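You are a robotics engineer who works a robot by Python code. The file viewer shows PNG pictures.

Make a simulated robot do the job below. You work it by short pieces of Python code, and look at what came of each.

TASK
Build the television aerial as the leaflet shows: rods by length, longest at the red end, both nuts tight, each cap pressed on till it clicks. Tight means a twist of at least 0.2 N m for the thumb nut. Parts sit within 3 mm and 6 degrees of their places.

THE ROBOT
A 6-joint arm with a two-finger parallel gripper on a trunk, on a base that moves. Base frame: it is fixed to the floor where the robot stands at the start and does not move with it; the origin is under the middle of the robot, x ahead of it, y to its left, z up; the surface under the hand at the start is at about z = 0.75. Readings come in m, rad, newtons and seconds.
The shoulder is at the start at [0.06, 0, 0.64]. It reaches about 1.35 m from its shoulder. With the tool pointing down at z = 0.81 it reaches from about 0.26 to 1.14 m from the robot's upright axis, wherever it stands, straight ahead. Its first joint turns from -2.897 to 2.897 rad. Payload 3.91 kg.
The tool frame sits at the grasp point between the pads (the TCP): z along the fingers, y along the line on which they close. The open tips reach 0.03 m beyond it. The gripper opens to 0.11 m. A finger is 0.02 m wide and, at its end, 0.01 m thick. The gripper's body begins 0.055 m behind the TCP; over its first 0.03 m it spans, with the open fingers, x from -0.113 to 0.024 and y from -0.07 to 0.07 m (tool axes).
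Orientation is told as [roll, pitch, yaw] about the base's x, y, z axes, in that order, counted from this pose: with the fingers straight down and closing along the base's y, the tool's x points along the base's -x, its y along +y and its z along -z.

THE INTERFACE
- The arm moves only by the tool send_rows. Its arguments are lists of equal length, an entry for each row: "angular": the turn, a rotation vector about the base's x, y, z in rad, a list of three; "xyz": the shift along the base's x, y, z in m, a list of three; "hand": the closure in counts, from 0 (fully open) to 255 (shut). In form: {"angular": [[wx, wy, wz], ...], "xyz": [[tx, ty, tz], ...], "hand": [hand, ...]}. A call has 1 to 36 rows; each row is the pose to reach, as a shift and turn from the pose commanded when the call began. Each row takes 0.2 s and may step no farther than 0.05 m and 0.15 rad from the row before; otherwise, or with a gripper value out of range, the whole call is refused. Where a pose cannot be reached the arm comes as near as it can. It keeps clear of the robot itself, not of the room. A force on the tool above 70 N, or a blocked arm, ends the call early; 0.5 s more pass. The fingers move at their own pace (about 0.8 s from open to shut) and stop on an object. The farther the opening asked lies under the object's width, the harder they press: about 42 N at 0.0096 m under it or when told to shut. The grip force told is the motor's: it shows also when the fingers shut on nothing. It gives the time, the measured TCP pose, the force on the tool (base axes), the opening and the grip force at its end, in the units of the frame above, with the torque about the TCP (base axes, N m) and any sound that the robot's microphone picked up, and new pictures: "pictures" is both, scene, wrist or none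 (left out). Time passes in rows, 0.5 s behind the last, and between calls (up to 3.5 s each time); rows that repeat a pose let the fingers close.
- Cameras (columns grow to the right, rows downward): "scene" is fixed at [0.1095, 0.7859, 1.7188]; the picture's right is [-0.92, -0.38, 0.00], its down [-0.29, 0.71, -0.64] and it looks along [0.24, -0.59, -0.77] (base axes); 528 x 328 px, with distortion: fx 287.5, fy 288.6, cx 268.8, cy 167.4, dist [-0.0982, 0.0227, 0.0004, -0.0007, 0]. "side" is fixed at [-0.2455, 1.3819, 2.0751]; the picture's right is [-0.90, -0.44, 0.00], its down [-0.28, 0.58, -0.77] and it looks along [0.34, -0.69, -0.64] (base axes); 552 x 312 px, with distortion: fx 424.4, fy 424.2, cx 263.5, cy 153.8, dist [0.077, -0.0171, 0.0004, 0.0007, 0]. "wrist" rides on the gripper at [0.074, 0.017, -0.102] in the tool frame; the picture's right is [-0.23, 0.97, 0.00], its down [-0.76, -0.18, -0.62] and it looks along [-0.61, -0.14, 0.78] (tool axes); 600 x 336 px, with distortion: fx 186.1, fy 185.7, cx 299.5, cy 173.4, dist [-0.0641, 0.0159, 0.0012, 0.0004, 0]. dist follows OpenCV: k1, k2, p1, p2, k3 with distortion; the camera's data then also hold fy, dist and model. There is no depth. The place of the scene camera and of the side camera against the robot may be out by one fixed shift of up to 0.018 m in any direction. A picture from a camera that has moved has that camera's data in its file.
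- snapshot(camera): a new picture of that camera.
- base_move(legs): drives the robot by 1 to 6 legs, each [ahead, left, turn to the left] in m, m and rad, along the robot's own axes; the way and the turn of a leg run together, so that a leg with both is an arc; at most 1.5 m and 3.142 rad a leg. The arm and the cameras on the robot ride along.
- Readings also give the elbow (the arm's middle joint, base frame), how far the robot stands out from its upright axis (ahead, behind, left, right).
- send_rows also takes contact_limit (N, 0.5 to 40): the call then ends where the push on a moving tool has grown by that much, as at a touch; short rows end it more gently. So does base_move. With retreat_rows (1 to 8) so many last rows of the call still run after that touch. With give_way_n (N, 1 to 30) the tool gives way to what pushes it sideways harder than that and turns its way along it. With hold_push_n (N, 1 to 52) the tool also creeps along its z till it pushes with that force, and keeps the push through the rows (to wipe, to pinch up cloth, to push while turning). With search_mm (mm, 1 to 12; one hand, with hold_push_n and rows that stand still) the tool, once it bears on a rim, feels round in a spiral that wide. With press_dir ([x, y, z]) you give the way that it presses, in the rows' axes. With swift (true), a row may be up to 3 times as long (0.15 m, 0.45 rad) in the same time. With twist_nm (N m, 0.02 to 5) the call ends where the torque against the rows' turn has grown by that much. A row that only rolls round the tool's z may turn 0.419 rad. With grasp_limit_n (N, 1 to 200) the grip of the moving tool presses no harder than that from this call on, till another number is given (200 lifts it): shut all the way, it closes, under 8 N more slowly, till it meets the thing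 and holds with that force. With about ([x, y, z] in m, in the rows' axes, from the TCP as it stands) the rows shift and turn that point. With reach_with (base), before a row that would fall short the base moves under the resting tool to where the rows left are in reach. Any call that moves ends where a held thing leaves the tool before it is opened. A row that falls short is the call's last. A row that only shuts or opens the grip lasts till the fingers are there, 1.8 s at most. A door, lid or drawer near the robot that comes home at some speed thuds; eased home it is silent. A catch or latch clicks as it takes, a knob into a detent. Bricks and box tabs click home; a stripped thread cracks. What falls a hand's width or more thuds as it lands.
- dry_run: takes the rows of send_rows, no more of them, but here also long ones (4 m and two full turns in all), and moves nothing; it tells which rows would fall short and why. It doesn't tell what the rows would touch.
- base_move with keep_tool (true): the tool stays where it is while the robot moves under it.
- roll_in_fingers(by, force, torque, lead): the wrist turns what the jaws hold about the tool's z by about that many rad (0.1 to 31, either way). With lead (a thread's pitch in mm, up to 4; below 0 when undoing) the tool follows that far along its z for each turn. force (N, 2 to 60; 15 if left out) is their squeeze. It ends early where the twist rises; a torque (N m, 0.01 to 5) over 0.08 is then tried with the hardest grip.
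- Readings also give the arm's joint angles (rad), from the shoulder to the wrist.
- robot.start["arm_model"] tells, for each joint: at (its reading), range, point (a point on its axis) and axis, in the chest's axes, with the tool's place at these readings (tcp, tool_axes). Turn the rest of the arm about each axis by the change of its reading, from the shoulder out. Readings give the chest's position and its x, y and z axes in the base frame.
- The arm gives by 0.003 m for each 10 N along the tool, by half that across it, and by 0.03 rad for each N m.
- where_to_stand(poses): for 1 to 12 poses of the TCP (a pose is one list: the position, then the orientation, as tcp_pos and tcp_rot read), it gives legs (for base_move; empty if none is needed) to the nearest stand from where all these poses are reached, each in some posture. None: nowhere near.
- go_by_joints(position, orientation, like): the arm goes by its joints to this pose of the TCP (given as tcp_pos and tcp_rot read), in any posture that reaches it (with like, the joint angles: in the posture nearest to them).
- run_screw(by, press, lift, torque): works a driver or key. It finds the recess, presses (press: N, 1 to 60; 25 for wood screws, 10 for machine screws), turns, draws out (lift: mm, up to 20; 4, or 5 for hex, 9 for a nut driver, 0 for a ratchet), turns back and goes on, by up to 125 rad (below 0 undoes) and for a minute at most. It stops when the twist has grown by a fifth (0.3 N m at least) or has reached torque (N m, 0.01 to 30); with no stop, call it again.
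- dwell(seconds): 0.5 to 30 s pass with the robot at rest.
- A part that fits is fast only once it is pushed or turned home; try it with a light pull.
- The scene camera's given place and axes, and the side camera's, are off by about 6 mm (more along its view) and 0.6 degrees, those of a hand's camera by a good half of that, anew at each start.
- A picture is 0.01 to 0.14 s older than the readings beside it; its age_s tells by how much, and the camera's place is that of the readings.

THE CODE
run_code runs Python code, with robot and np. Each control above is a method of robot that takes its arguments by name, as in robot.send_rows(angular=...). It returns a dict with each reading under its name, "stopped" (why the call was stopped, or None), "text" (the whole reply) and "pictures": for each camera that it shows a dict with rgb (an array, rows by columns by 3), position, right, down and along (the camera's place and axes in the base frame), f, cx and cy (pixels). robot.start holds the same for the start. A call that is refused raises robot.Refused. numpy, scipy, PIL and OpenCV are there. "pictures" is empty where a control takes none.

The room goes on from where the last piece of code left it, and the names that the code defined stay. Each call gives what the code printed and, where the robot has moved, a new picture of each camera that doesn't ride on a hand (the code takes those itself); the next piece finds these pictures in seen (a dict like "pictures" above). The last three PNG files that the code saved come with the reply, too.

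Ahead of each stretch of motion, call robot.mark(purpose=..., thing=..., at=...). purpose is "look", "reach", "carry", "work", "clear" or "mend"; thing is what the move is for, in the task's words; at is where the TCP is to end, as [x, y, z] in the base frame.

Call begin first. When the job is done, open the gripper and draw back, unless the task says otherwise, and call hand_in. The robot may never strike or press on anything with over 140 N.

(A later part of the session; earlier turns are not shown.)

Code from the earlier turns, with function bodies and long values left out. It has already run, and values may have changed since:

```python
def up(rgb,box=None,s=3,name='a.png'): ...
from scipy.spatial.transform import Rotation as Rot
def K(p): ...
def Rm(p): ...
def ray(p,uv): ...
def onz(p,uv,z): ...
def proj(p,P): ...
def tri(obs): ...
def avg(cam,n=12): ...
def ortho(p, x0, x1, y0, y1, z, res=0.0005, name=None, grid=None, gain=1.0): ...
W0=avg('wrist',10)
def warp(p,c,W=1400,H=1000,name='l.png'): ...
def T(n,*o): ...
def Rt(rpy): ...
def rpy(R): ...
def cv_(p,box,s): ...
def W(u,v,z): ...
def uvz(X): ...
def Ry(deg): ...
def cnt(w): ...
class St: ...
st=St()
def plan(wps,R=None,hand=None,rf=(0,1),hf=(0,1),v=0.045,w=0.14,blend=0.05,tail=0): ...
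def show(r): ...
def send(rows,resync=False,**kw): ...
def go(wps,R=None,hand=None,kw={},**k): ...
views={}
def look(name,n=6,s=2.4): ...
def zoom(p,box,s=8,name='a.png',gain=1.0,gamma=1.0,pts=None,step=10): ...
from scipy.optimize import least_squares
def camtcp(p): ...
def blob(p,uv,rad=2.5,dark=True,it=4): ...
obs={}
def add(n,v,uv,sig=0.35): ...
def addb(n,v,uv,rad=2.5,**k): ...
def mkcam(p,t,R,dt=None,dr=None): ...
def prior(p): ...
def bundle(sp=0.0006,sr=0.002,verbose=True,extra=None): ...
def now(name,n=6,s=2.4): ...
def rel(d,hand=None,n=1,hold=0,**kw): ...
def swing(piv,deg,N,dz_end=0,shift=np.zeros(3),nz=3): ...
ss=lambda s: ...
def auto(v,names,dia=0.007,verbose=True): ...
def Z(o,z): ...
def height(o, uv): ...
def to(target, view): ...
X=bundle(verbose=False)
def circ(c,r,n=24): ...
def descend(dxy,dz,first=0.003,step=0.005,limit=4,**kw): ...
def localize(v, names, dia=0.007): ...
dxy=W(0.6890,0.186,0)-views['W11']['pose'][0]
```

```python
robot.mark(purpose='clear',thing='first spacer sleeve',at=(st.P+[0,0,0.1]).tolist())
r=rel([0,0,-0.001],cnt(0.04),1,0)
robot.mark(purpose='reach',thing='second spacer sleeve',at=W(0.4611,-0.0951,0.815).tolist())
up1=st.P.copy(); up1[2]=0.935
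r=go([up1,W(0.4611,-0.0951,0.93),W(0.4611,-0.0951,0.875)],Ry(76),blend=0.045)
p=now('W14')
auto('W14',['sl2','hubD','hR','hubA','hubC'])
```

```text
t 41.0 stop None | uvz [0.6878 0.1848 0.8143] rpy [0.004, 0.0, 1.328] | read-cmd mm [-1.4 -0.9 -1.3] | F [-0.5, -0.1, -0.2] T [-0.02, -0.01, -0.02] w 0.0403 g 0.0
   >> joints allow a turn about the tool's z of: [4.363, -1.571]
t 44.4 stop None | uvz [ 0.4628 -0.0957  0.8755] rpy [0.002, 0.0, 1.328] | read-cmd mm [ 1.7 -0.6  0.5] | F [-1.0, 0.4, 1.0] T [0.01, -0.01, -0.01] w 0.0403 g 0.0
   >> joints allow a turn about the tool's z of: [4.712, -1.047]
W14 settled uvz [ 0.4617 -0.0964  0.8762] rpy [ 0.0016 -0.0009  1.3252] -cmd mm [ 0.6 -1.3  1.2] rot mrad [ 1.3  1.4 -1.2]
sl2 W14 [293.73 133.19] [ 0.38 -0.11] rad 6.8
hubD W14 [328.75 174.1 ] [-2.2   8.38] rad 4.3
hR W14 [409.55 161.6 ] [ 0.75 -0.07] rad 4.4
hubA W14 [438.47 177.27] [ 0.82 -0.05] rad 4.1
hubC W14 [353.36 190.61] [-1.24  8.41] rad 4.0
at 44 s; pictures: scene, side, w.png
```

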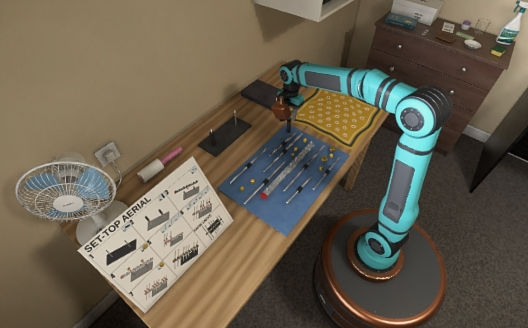

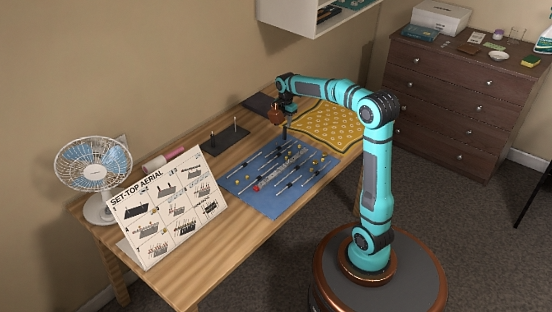

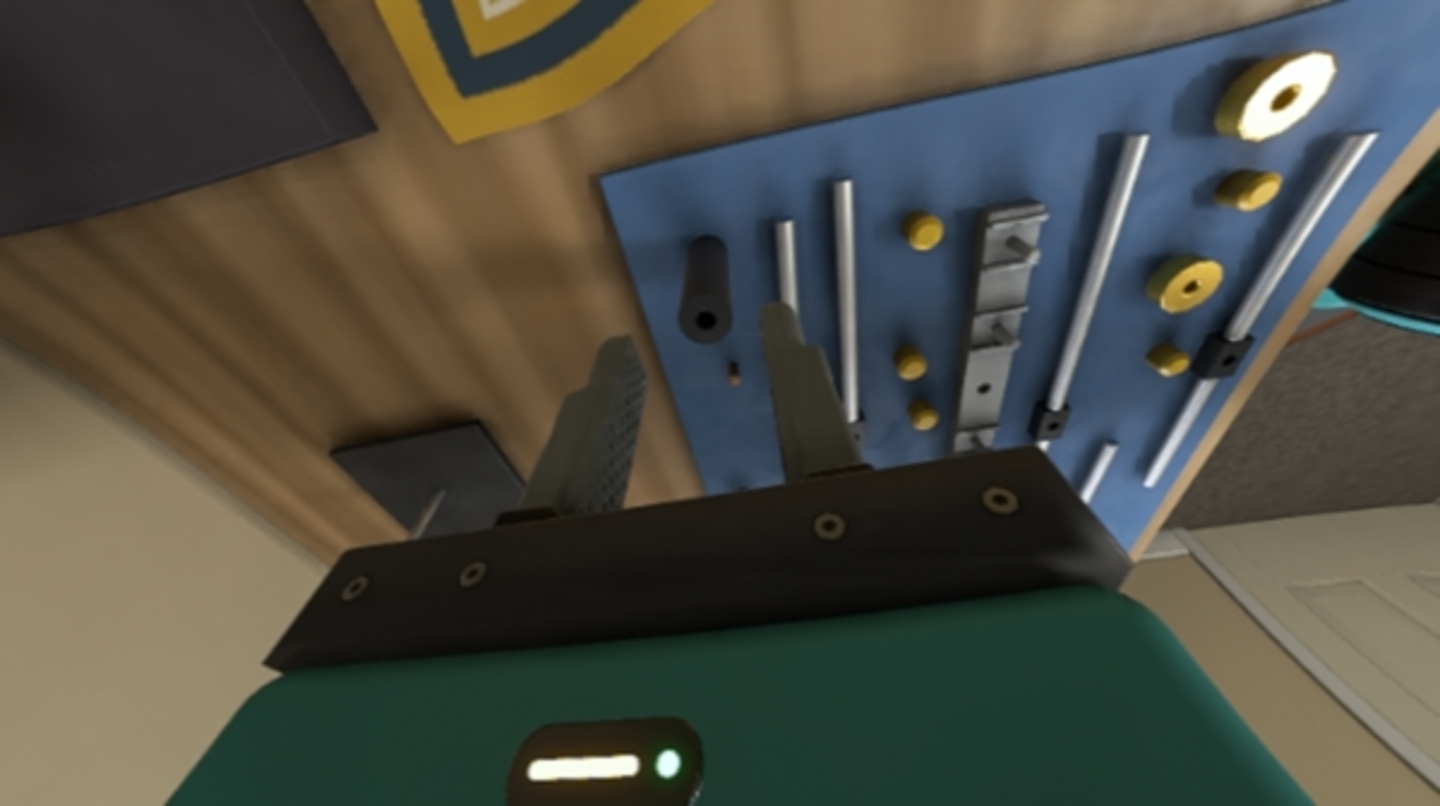

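```python
del obs['hubD']['W14'], obs['hubC']['W14']
f=cv_(views['W14'],(0,0),2.4)
addb('hubF','W14',f(1229,359)[1],3.5)
zoom(views['W14'],(360,10,580,190),6,'a.png',1.0,0.8)
zoom(views['W14'],(280,85,330,170),12,'b.png',1.3,0.7);
X=bundle(verbose=False)
print(uvz(views['W14']['pose'][0]),uvz(X['sl2']),uvz(X['hubF']))
```

```text
hubF W14 [511.6648 149.8834] [-0.1269  0.5917]
cost 17.99750206922359 n 67 {'dt': array([-0.0035,  0.0041,  0.004 ]), 'dr': array([ 0.0063, -0.0086, -0.0001]), 'tip': array([0.0096, 0.03  , 0.0005])} sd [0.0006 0.0005 0.001  0.002  0.0022 0.002 ]
[ 0.4619 -0.0963  0.876 ] [ 0.4609 -0.0952  0.8253] [0.1824 0.0206 0.768 ]
at 44 s; pictures: a.png, b.png
```

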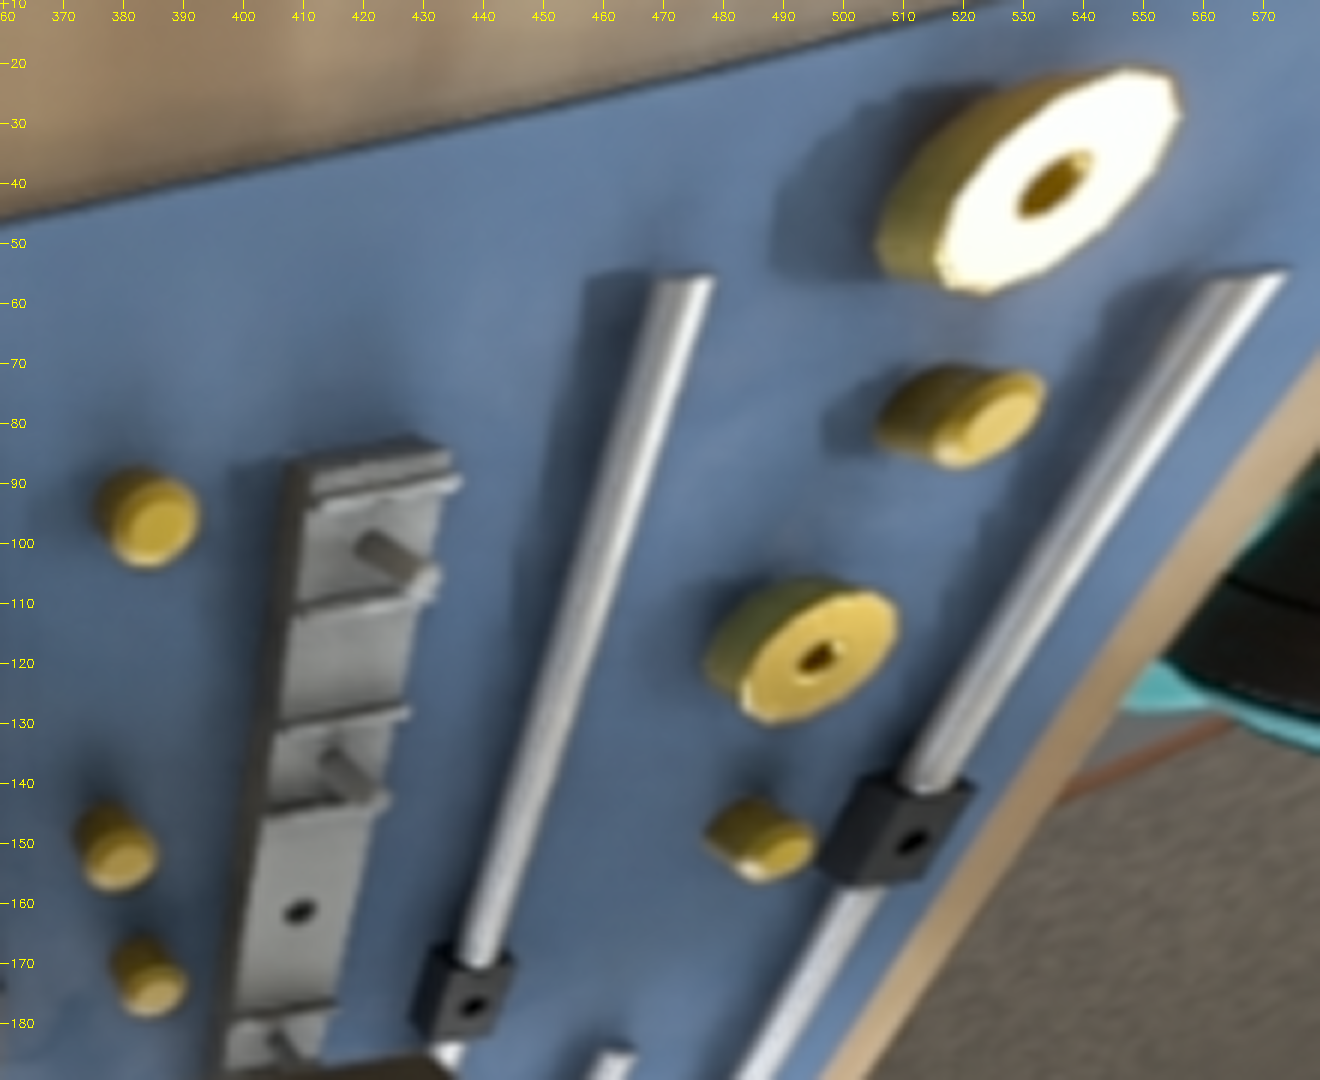

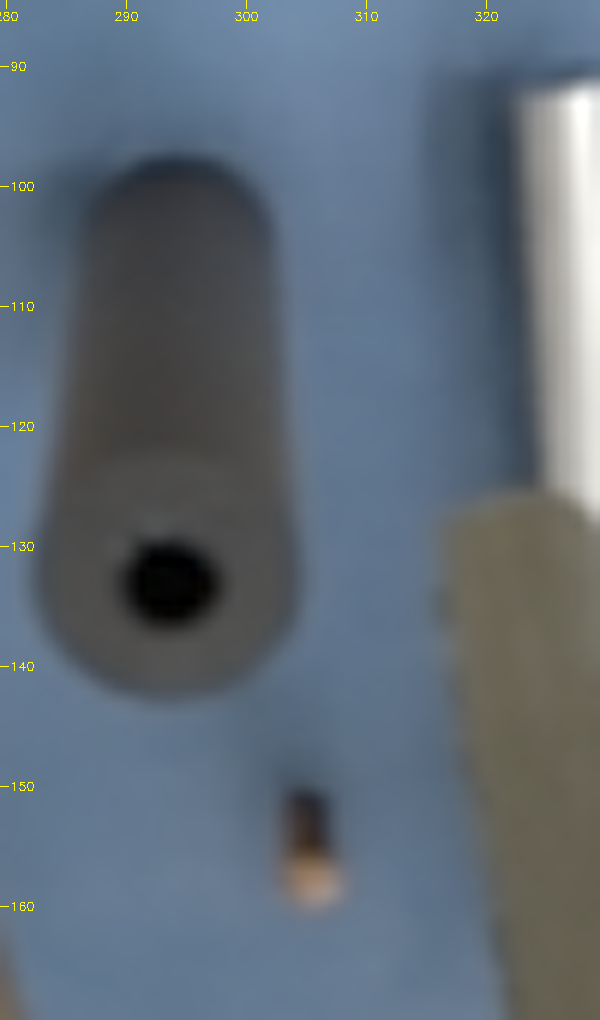

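```python
a=cv_(views['W14'],(360,10),6); b=cv_(views['W8'],(400,0),6); a8=cv_(views['W8'],(240,0),7)
add('nut1','W14',a(821,658)[1],.5); add('nut1','W8',b(753,339)[1],.5); add('nut2','W14',a(1056,183)[1],.5)
tg=X['sl2'].copy(); tg[2]=0.815
r=go([to(tg,'W14')],v=0.03)
r=rel([0,0,0],255,1,1)
p=now('W15')
robot.mark(purpose='carry',thing='second spacer sleeve onto the right stud',at=W(0.6895,0.025,0.815).tolist())
up1=st.P.copy(); up1[2]=0.935
r=go([up1,W(0.6895,0.025,0.94),W(0.6895,0.025,0.918)],blend=0.05)
p=now('W16')
auto('W16',['hubD','hubC'])
X=bundle(verbose=False); C=p['cam']; print(uvz(p['pose'][0]))
CT=mkcam(p,np.zeros(3),np.eye(3))
pts=np.r_[proj(CT,circ([0,0,0.059],0.0092)),proj(CT,circ([0,0,-0.011],0.0035,10)),proj(C,circ(W(0.6895,0.025,0.756),0.003,8)),proj(C,circ(W(0.6895,0.025,0.835),0.003,8))]
zoom(p,(260,80,330,195),10,'a.png',1.6,0.6,pts=pts);
```

```text
t 45.8 stop None | uvz [ 0.46   -0.0953  0.8141] rpy [0.004, 0.0, 1.328] | read-cmd mm [-0.1 -1.3  0.1] | F [0.8, -0.5, 0.2] T [-0.04, 0.05, -0.01] w 0.0403 g 0.0
   >> joints allow a turn about the tool's z of: [4.712, -1.047]
t 46.5 stop None | uvz [ 0.4604 -0.0953  0.8137] rpy [-0.002, -0.005, 1.327] | read-cmd mm [ 0.3 -1.3 -0.3] | F [1.3, -0.6, 0.1] T [-0.01, -0.05, -0.01] w 0.0184 g 42.0
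   >> mean force: [0.71, -0.05, 0.18]
   >> joints allow a turn about the tool's z of: [4.712, -1.047]
W15 settled uvz [ 0.4585 -0.0933  0.8132] rpy [-0.0047 -0.0069  1.3254] -cmd mm [-1.6  0.7 -0.9] rot mrad [ 5.5 -6.3 -1. ]
t 49.3 stop None | uvz [0.6883 0.0268 0.9168] rpy [-0.002, -0.007, 1.328] | read-cmd mm [-1.2  1.8 -1.2] | F [0.7, 0.4, 0.0] T [0.02, 0.02, -0.04] w 0.0184 g 42.4
   >> joints allow a turn about the tool's z of: [4.538, -1.396]
W16 settled uvz [0.6887 0.0263 0.9178] rpy [-0.0029 -0.0083  1.3261] -cmd mm [-0.8  1.3 -0.2] rot mrad [ 7.4 -4.8 -0.4]
hubD W16 [530.08  10.25] [0.27 0.41] rad 6.1
hubC W16 [540.37  47.69] [0.72 0.44] rad 5.5
cost 18.88607141852846 n 72 {'dt': array([-0.0035,  0.0042,  0.0039]), 'dr': array([ 0.0062, -0.0085,  0.0003]), 'tip': array([0.0096, 0.03  , 0.0005])} sd [0.0006 0.0005 0.001  0.002  0.0022 0.002 ]
[0.6888 0.0262 0.9176]
at 49 s; pictures: scene, side, w.png, a.png
```

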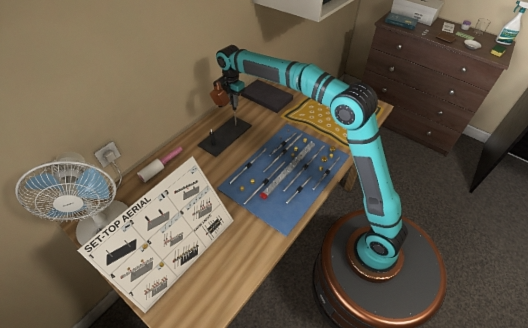

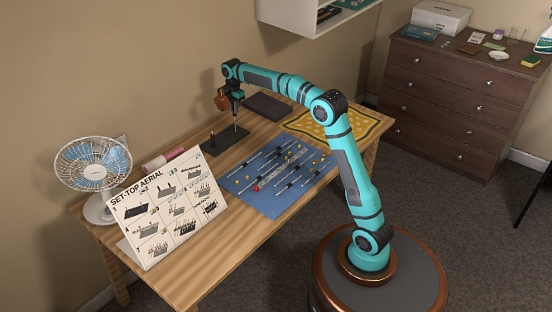

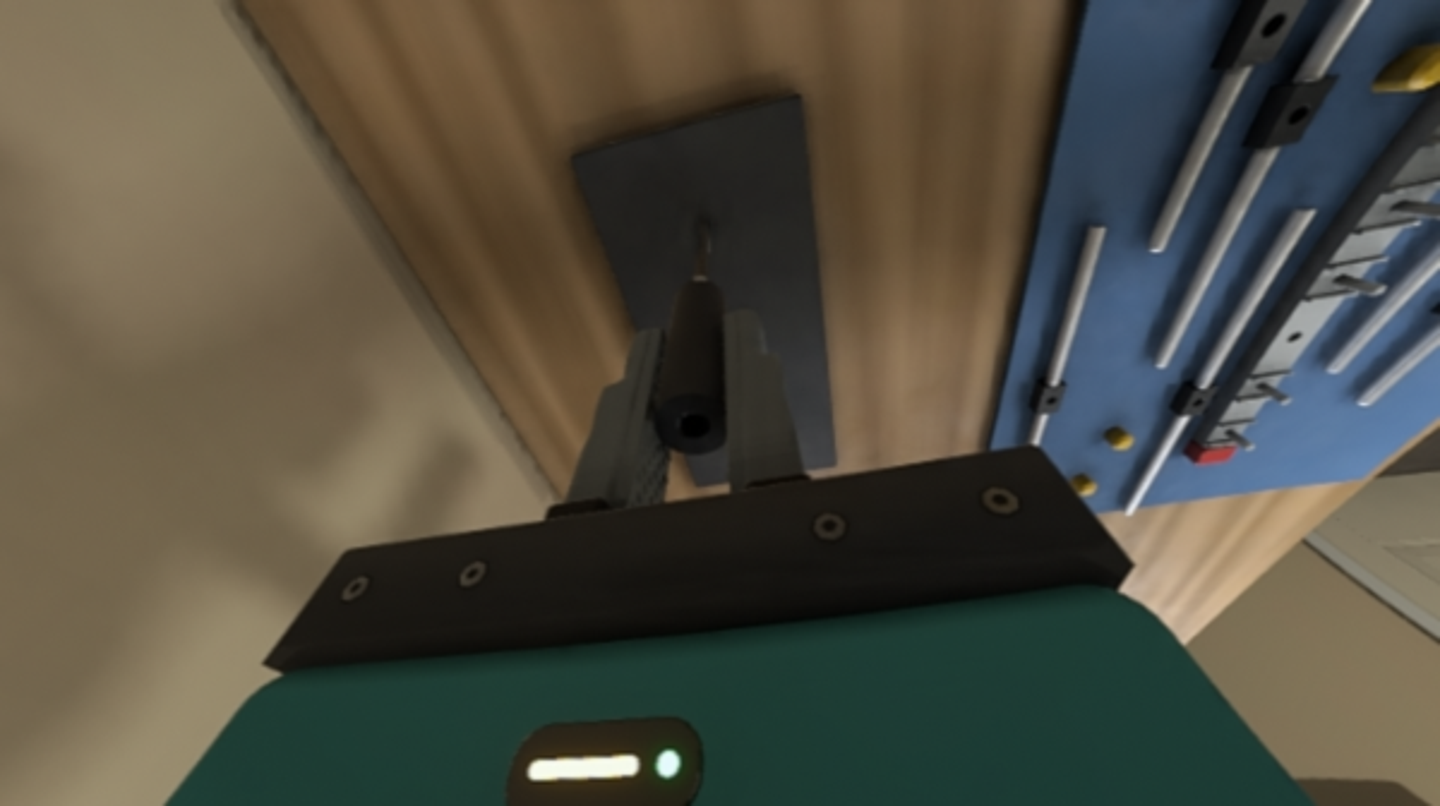

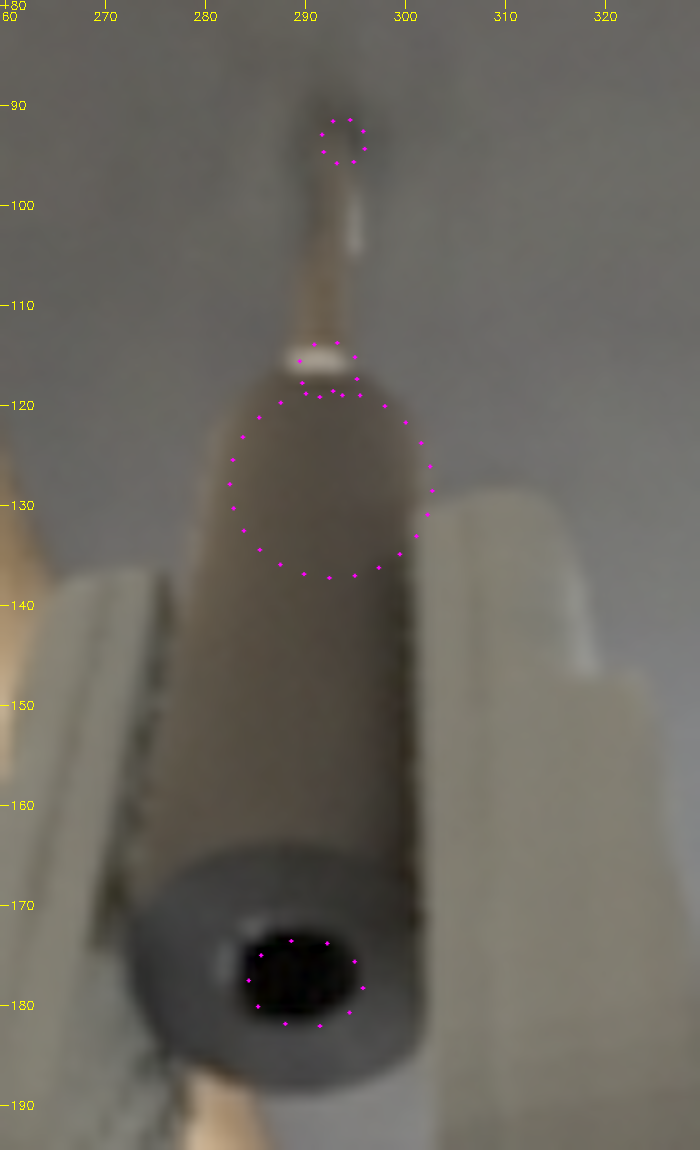

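```python
t,R=views['W16']['pose']; B=t+R@np.array([0.0017,-0.0007,0.059]); print(uvz(B))
dxy=W(0.6903,0.0248,0)-B; print(uvz(dxy))
r=descend(dxy,0.107,limit=10)
p=now('W17')
```

```text
[0.6897 0.025  0.8586]
[ 0.0006 -0.0002 -0.8586]
t 54.9 stop stopped in row 23: the force on the tool changed by as much as was asked; the commanded pose now lies on the row's line, as far along as the tool got | uvz [0.6892 0.0256 0.8164] rpy [0.002, 0.0, 1.328] | read-cmd mm [-0.9  0.7  5.4] | F [-0.7, 2.9, 0.9] T [0.03, 0.06, 0.0] w 0.0184 g 41.2
   >> joints allow a turn about the tool's z of: [4.538, -1.396]
   >> stopped in row 23: the force on the tool changed by as much as was asked; the commanded pose now lies on the row's line, as far along as the tool got
W17 settled uvz [0.6887 0.0261 0.8152] rpy [-0.0005 -0.0012  1.3268] -cmd mm [-0.5  0.5 -1.2] rot mrad [ 0.5 -2.7 -1.2]
at 55 s; pictures: scene, side, w.png
```

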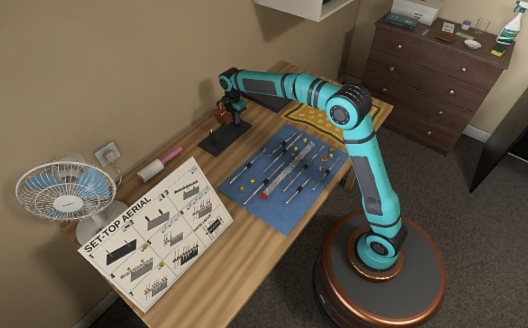

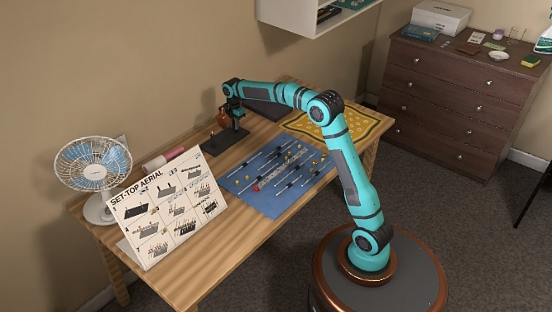

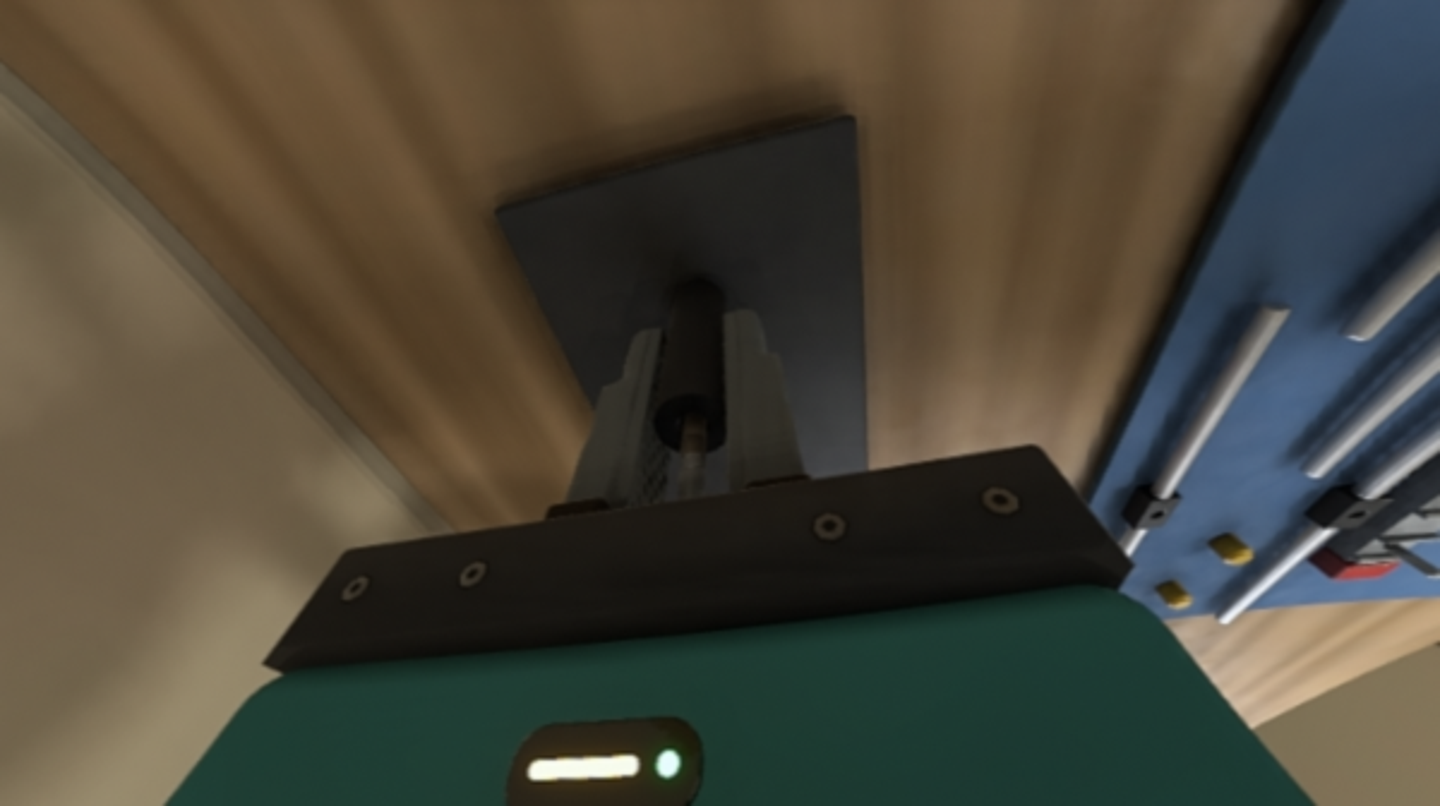

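```python
def vcam(P,yaw): return mkcam(W0,np.array(P),Ry(yaw))
for P_ in [W(0.62,0.06,0.95),W(0.58,0.07,0.95),W(0.55,0.07,0.94)]:
    print(proj(vcam(P_,76),[W(0.69,0.025,0.85),W(0.69,0.185,0.85),W(0.69,0.185,0.756)]).round(0).tolist())
```

```text
[[220.0, 95.0], [269.0, 199.0], [275.0, 164.0]]
[[181.0, 95.0], [242.0, 199.0], [253.0, 164.0]]
[[151.0, 106.0], [223.0, 207.0], [238.0, 169.0]]
at 55 s; pictures: none, as the robot has not moved
```

```python
robot.mark(purpose='clear',thing='second spacer sleeve',at=(st.P+[0,0,0.1]).tolist())
r=rel([0,0,-0.001],cnt(0.04),1,0)
robot.mark(purpose='reach',thing='boom',at=W(0.3242,0.0887,0.789).tolist())
up1=st.P.copy(); up1[2]=0.93
r=go([up1,W(0.645,0.06,0.95)],Ry(75.4),blend=0.03)
p=now('W18')
auto('W18',['hubE','hubB','hL'])
X=bundle(verbose=False); C=p['cam']
pts=np.concatenate([proj(C,circ(W(u_,v_,z_),r_,8)) for u_,v_ in [(0.690,0.025),(0.6894,0.1845)] for z_,r_ in [(0.85,0.003),(0.826,0.0095)]])
zoom(p,(220,55,320,145),12,'a.png',1.6,0.6,pts=pts);zoom(p,(240,140,330,215),12,'b.png',1.6,0.6,pts=pts);
```

```text
t 55.6 stop None | uvz [0.6908 0.0241 0.8139] rpy [0.003, -0.002, 1.328] | read-cmd mm [ 1.6 -1.5 -1.5] | F [0.1, 0.8, -0.3] T [-0.01, -0.01, -0.01] w 0.0406 g 0.0
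   >> joints allow a turn about the tool's z of: [4.538, -1.396]
t 57.4 stop None | uvz [0.6464 0.0601 0.9493] rpy [-0.004, -0.001, 1.313] | read-cmd mm [ 1.4  0.1 -0.7] | F [-0.3, -0.5, 0.4] T [-0.02, 0.02, 0.01] w 0.0406 g 0.0
   >> joints allow a turn about the tool's z of: [4.538, -1.396]
W18 settled uvz [0.6465 0.0601 0.9487] rpy [-0.0043 -0.0012  1.3122] -cmd mm [ 1.5  0.1 -1.3] rot mrad [ 0.1 -4.4 -3.8]
hubE W18 [408.59 144.33] [-0.27 -0.09] rad 3.5
hubB W18 [470.33 144.95] [-0.13 -0.19] rad 3.5
hL W18 [504.94 115.52] [-0.32  0.11] rad 3.9
cost 19.59784419069363 n 78 {'dt': array([-0.0034,  0.0042,  0.0039]), 'dr': array([ 0.0064, -0.0085,  0.0003]), 'tip': array([0.0096, 0.03  , 0.0005])} sd [0.0006 0.0005 0.001  0.002  0.0022 0.0019]
at 57 s; pictures: scene, side, w.png, a.png, b.png
```

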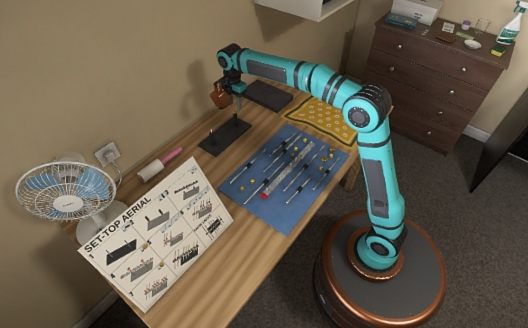

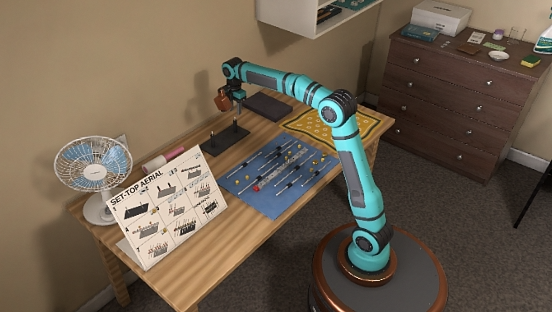

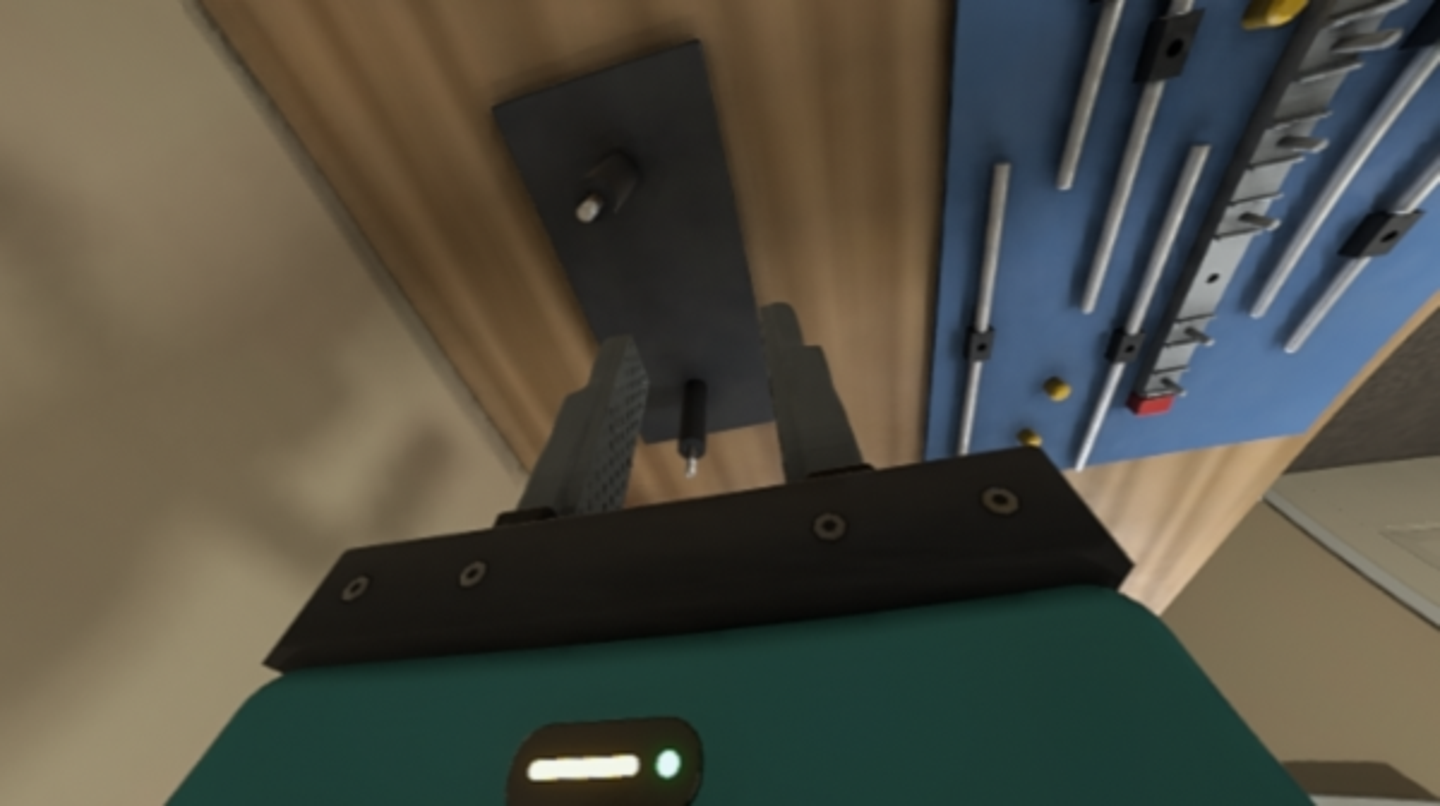

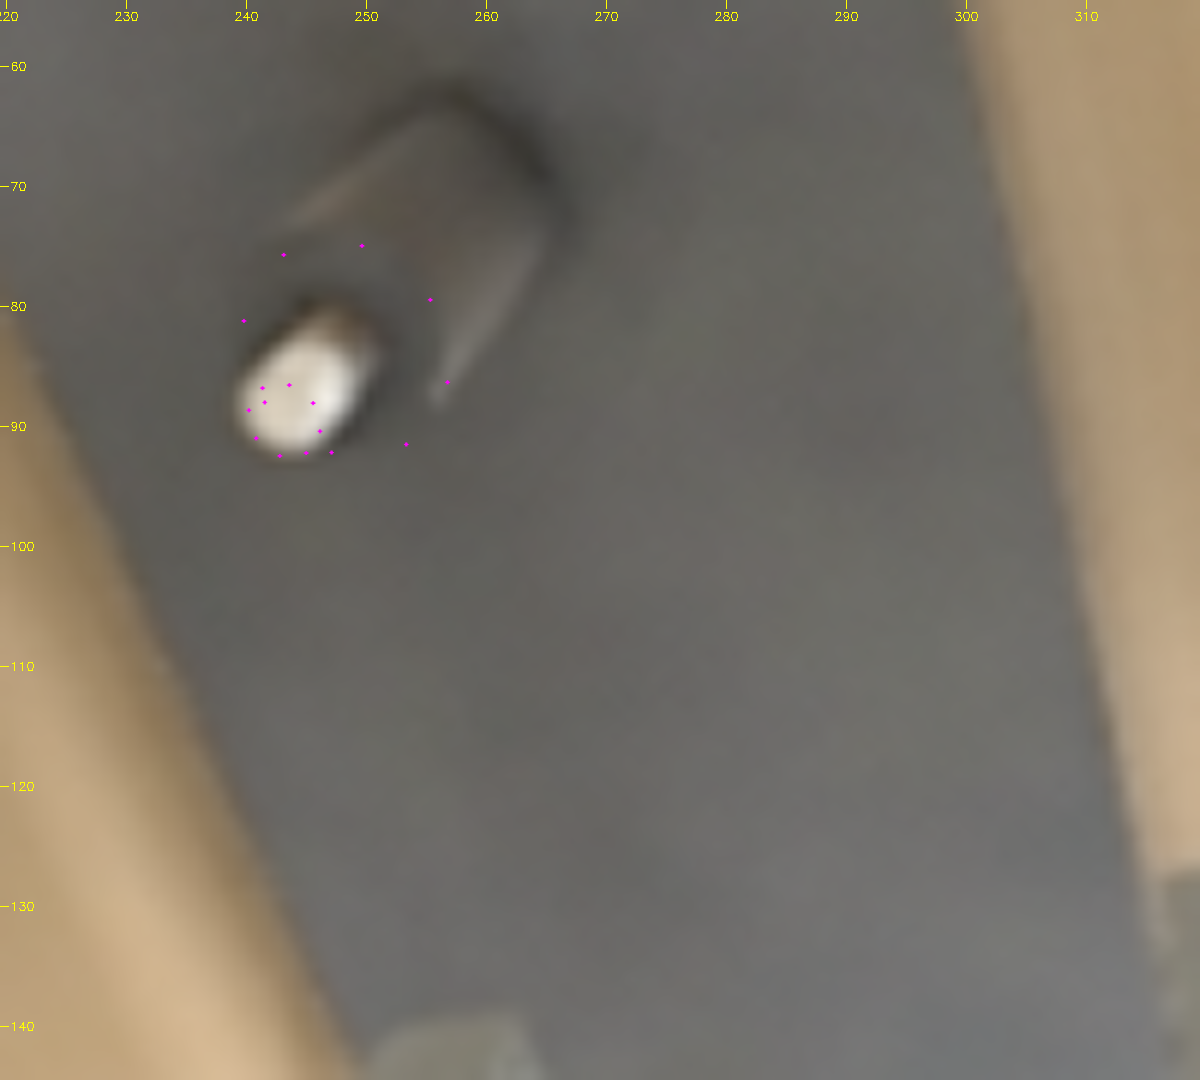

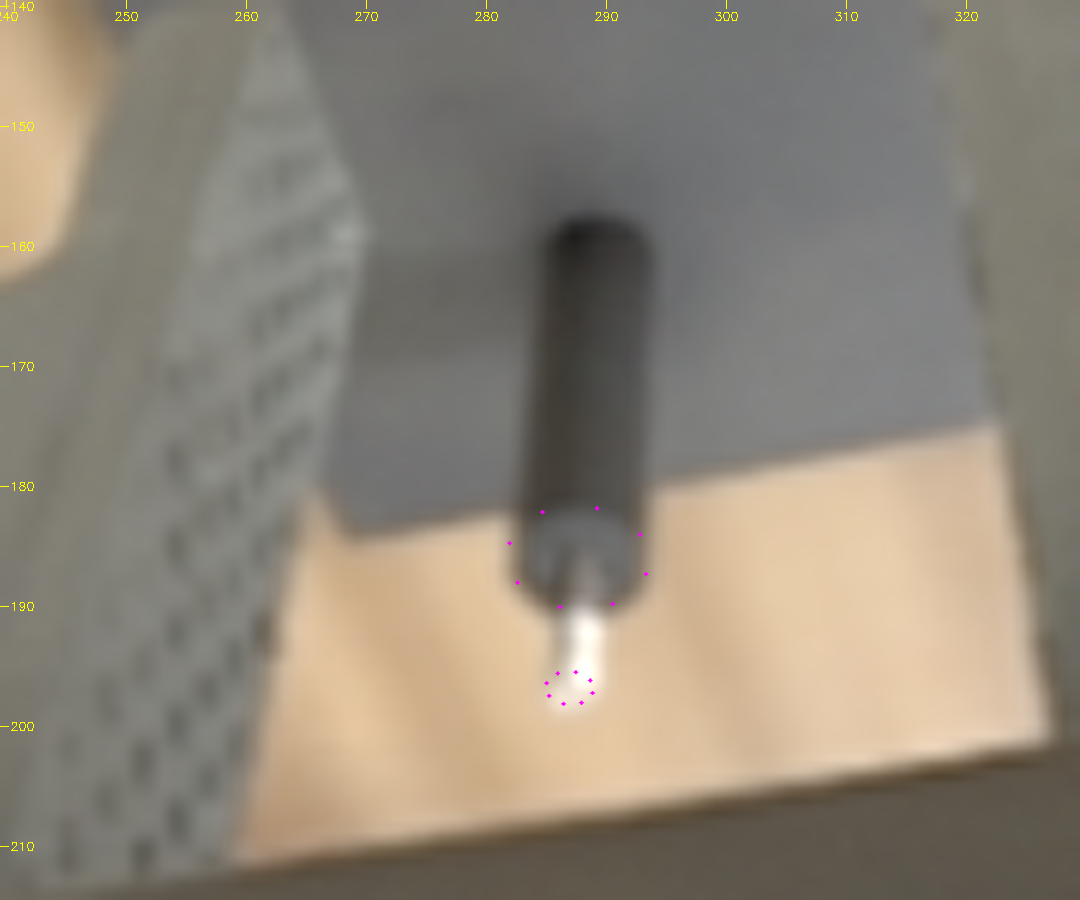

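```python
SL=W(0.6893,0.185,0.85); SR=W(0.6904,0.0249,0.85)
bc=(X['hR']+X['hL'])/2; bd=uvz(X['hL']-X['hR']); byaw=76-np.degrees(np.arctan2(bd[0],bd[1])); print(uvz(bc),byaw)
r=go([W(0.35,0.085,0.92),bc+[0,0,0.835-bc[2]]],Ry(byaw),cnt(0.038),blend=0.06)
p=now('W19')
auto('W19',['hR','hubA','hubC'])
X=bundle(verbose=False); print(uvz(p['pose'][0]),rpy(p['pose'][1]),np.radians(byaw))
```

```text
[0.3241 0.0886 0.7691] 75.33919953763954
t 60.9 stop None | uvz [0.324  0.0864 0.8348] rpy [-0.006, -0.001, 1.314] | read-cmd mm [-0.1 -2.2 -0.2] | F [-0.5, 0.3, -0.1] T [0.01, 0.01, -0.01] w 0.0387 g 0.0
   >> joints allow a turn about the tool's z of: [4.538, -1.396]
W19 settled uvz [0.3258 0.0869 0.8338] rpy [-0.0069 -0.0015  1.3121] -cmd mm [ 1.7 -1.6 -1.2] rot mrad [-0.3 -7.  -2.8]
hR W19 [269.38  24.53] [0.97 0.8 ] rad 8.9
hubA W19 [343.17  67.9 ] [-1.21 -0.21] rad 7.8
hubC W19 [190.96  83.49] [ 0.36 -0.18] rad 7.4
cost 26.704762239658677 n 84 {'dt': array([-0.0034,  0.0045,  0.0037]), 'dr': array([ 0.0063, -0.007 ,  0.0011]), 'tip': array([0.0096, 0.03  , 0.0006])} sd [0.0006 0.0004 0.001  0.0019 0.0019 0.0016]
[0.3256 0.0869 0.8343] [-0.0066 -0.0011  1.3124] 1.3149170877487997
at 61 s; pictures: scene, side, w.png
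```

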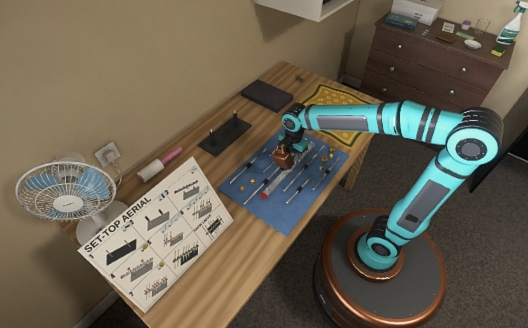

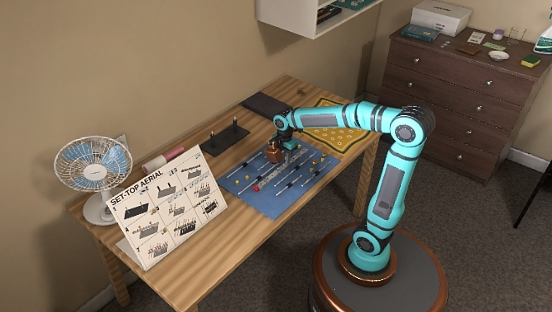

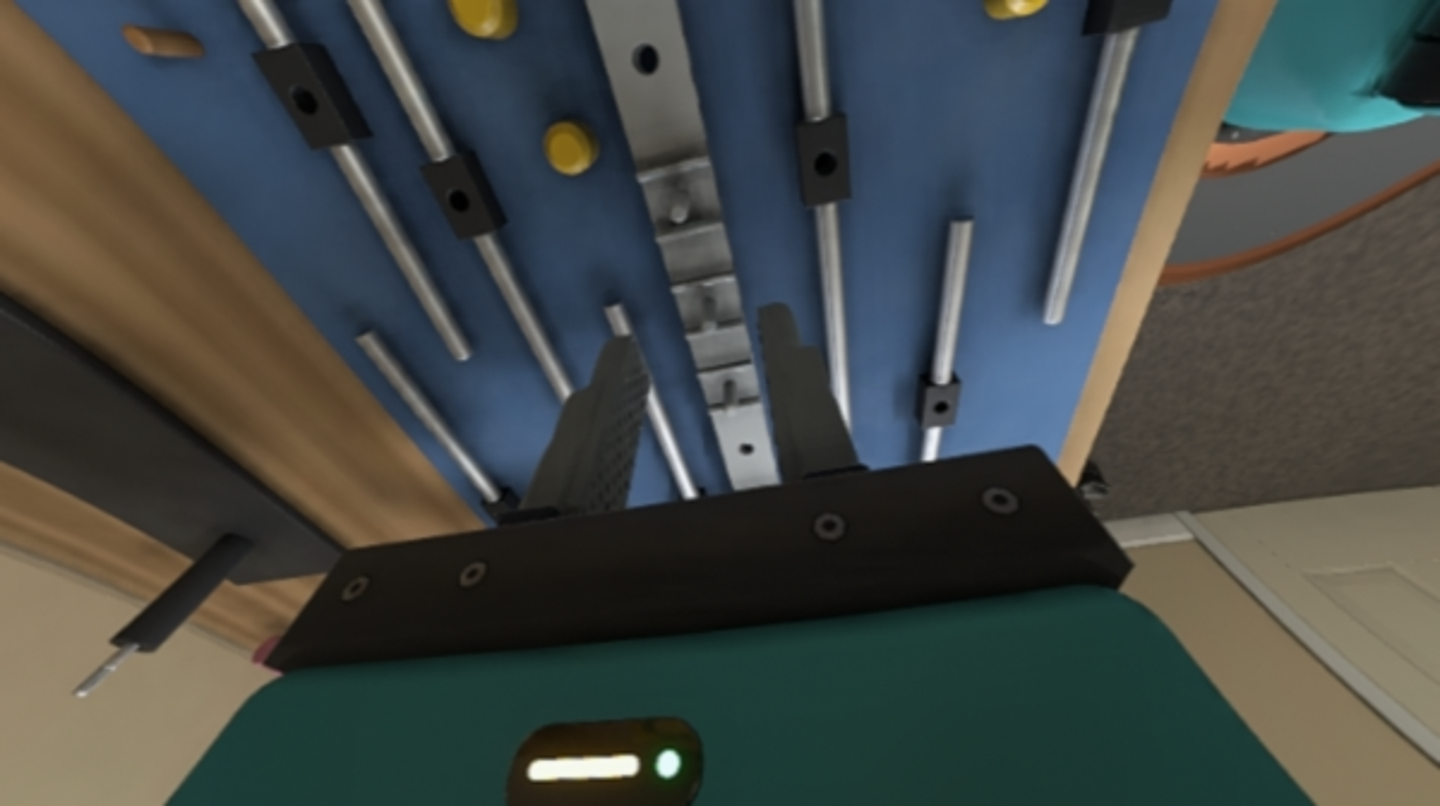

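```python
auto('W19',['hL','hubG','hubD']); obs['hR']['W19']=(obs['hR']['W19'][0],0.8)
for n in ('hubA','hubC','hubD'): obs[n]['W19']=(obs[n]['W19'][0],0.5)
X=bundle(verbose=False); p=views['W19']; print(uvz(p['pose'][0]),rpy(p['pose'][1]))
bc=(X['hR']+X['hL'])/2; tg=bc.copy(); tg[2]=0.7895; print(uvz(X['hR']),uvz(X['hL']))
r=go([to(tg,'W19')],v=0.025)
r=rel([0,0,0],255,1,1)
p=now('W20')
```

```text
hL W19 [310.72 186.63] [-0.12 -0.13] rad 4.9
hubG W19 [391.65 169.37] [-0.11  0.02] rad 5.4
hubD W19 [127.41  42.42] [1.12 0.49] rad 8.5
cost 25.59478429024844 n 90 {'dt': array([-0.0033,  0.0045,  0.0036]), 'dr': array([ 0.0063, -0.0066,  0.0013]), 'tip': array([0.0096, 0.03  , 0.0006])} sd [0.0006 0.0004 0.001  0.0019 0.0018 0.0015]
[0.3255 0.0869 0.8344] [-0.007  -0.0011  1.3121]
[0.323  0.0086 0.7684] [0.3252 0.1685 0.7685]
t 62.3 stop None | uvz [0.3226 0.0886 0.7899] rpy [-0.006, -0.001, 1.314] | read-cmd mm [-0.1 -1.7 -0.2] | F [-1.2, 0.4, 0.0] T [-0.02, -0.02, 0.0] w 0.0387 g 0.0
   >> joints allow a turn about the tool's z of: [4.363, -1.396]
t 63.1 stop None | uvz [0.3247 0.0892 0.7895] rpy [-0.006, -0.001, 1.314] | read-cmd mm [ 2.  -1.  -0.6] | F [-0.2, 0.3, 0.8] T [0.25, -0.03, 0.05] w 0.0237 g 41.4
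   >> mean force: [-0.08, -0.03, 0.65]
   >> joints allow a turn about the tool's z of: [4.363, -1.396]
W20 settled uvz [0.3235 0.0893 0.7907] rpy [-0.0063  0.0007  1.3129] -cmd mm [ 0.8 -0.9  0.6] rot mrad [-2.3 -5.9 -2. ]
at 63 s; pictures: scene, side, w.png
```

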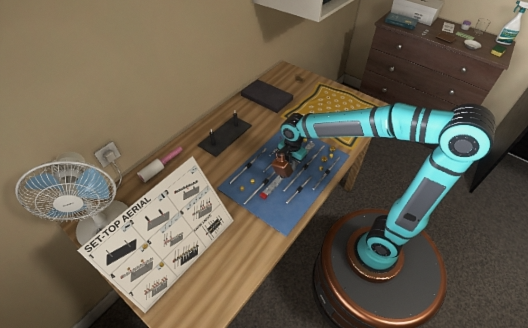

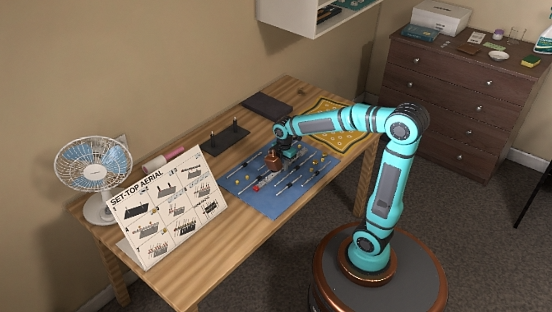

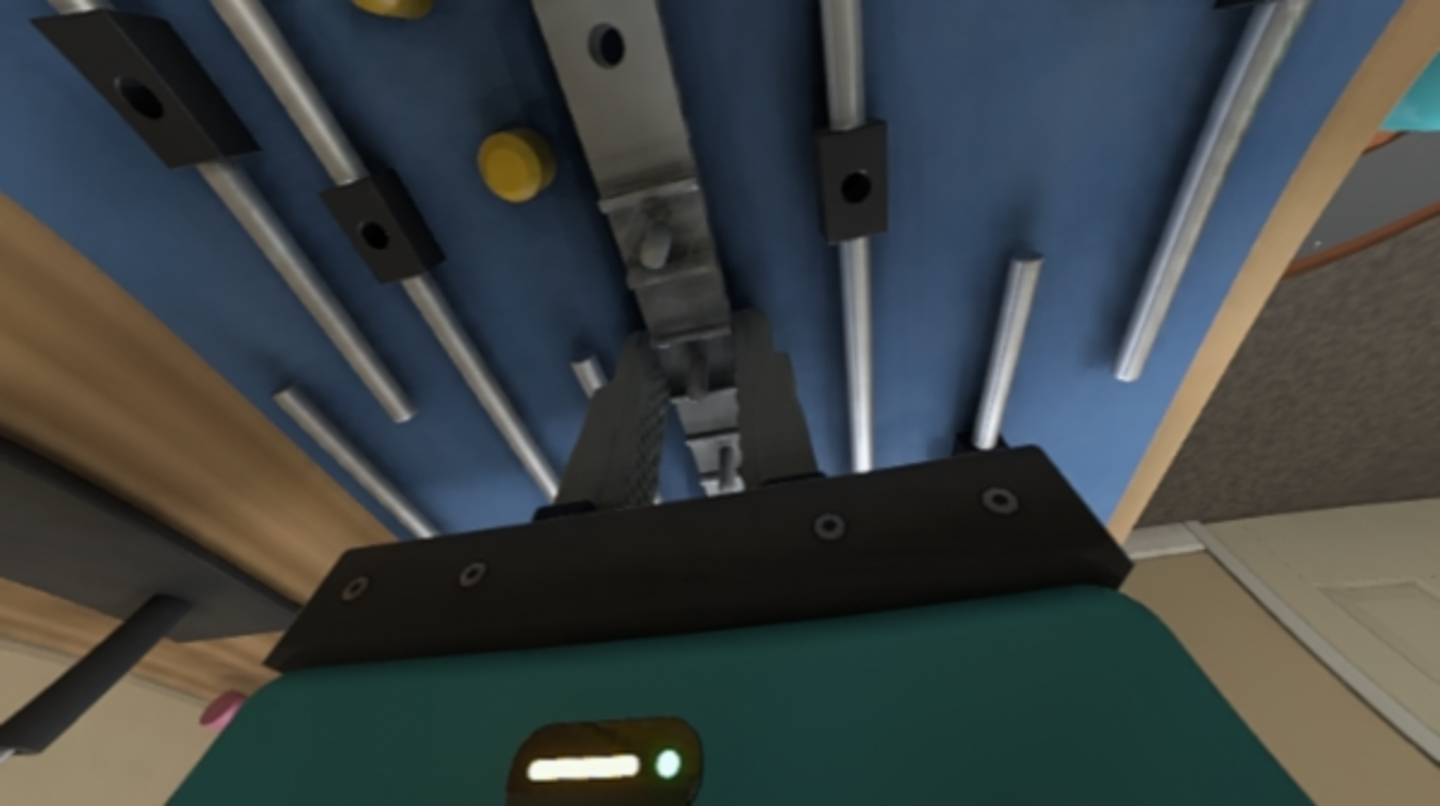

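```python
mid=(SL+SR)/2
robot.mark(purpose='carry',thing='boom onto the two studs',at=(mid*[1,1,0]+[0,0,0.86]).tolist())
up1=st.P.copy(); up1[2]=0.91
r=go([up1,mid*[1,1,0]+[0,0,0.92],mid*[1,1,0]+[0,0,0.893]],Ry(76.4),blend=0.06,v=0.04,rf=(0.2,0.8))
p=now('W21')
auto('W21',['hubE','hubB'])
X=bundle(verbose=False); print(uvz(p['pose'][0]),rpy(p['pose'][1]))
zoom(p,(210,0,340,210),6,'a.png',1.3,0.7);zoom(p,(230,0,280,45),20,'b.png',1.3,0.7);
```

```text
t 66.8 stop None | uvz [0.6922 0.1032 0.8933] rpy [-0.003, 0.002, 1.329] | read-cmd mm [ 2.3 -1.7  0.3] | F [-0.5, 0.4, -1.8] T [-0.02, 0.0, -0.02] w 0.0236 g 41.5
   >> joints allow a turn about the tool's z of: [4.538, -1.396]
W21 settled uvz [0.6919 0.1035 0.8911] rpy [-0.003   0.0002  1.3295] -cmd mm [ 2.1 -1.5 -1.9] rot mrad [-1.  -2.9 -3.9]
hubE W21 [464.74 134.7 ] [ 0.59 -0.37] rad 4.6
hubB W21 [543.53 136.59] [ 1.33 -0.59] rad 4.6
cost 27.314445319708888 n 94 {'dt': array([-0.0033,  0.0046,  0.0036]), 'dr': array([ 0.0063, -0.0065,  0.0012]), 'tip': array([0.0096, 0.03  , 0.0006])} sd [0.0006 0.0004 0.001  0.0019 0.0018 0.0015]
[0.6921 0.1037 0.891 ] [-0.0039  0.0001  1.328 ]
at 67 s; pictures: scene, side, w.png, a.png, b.png
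```

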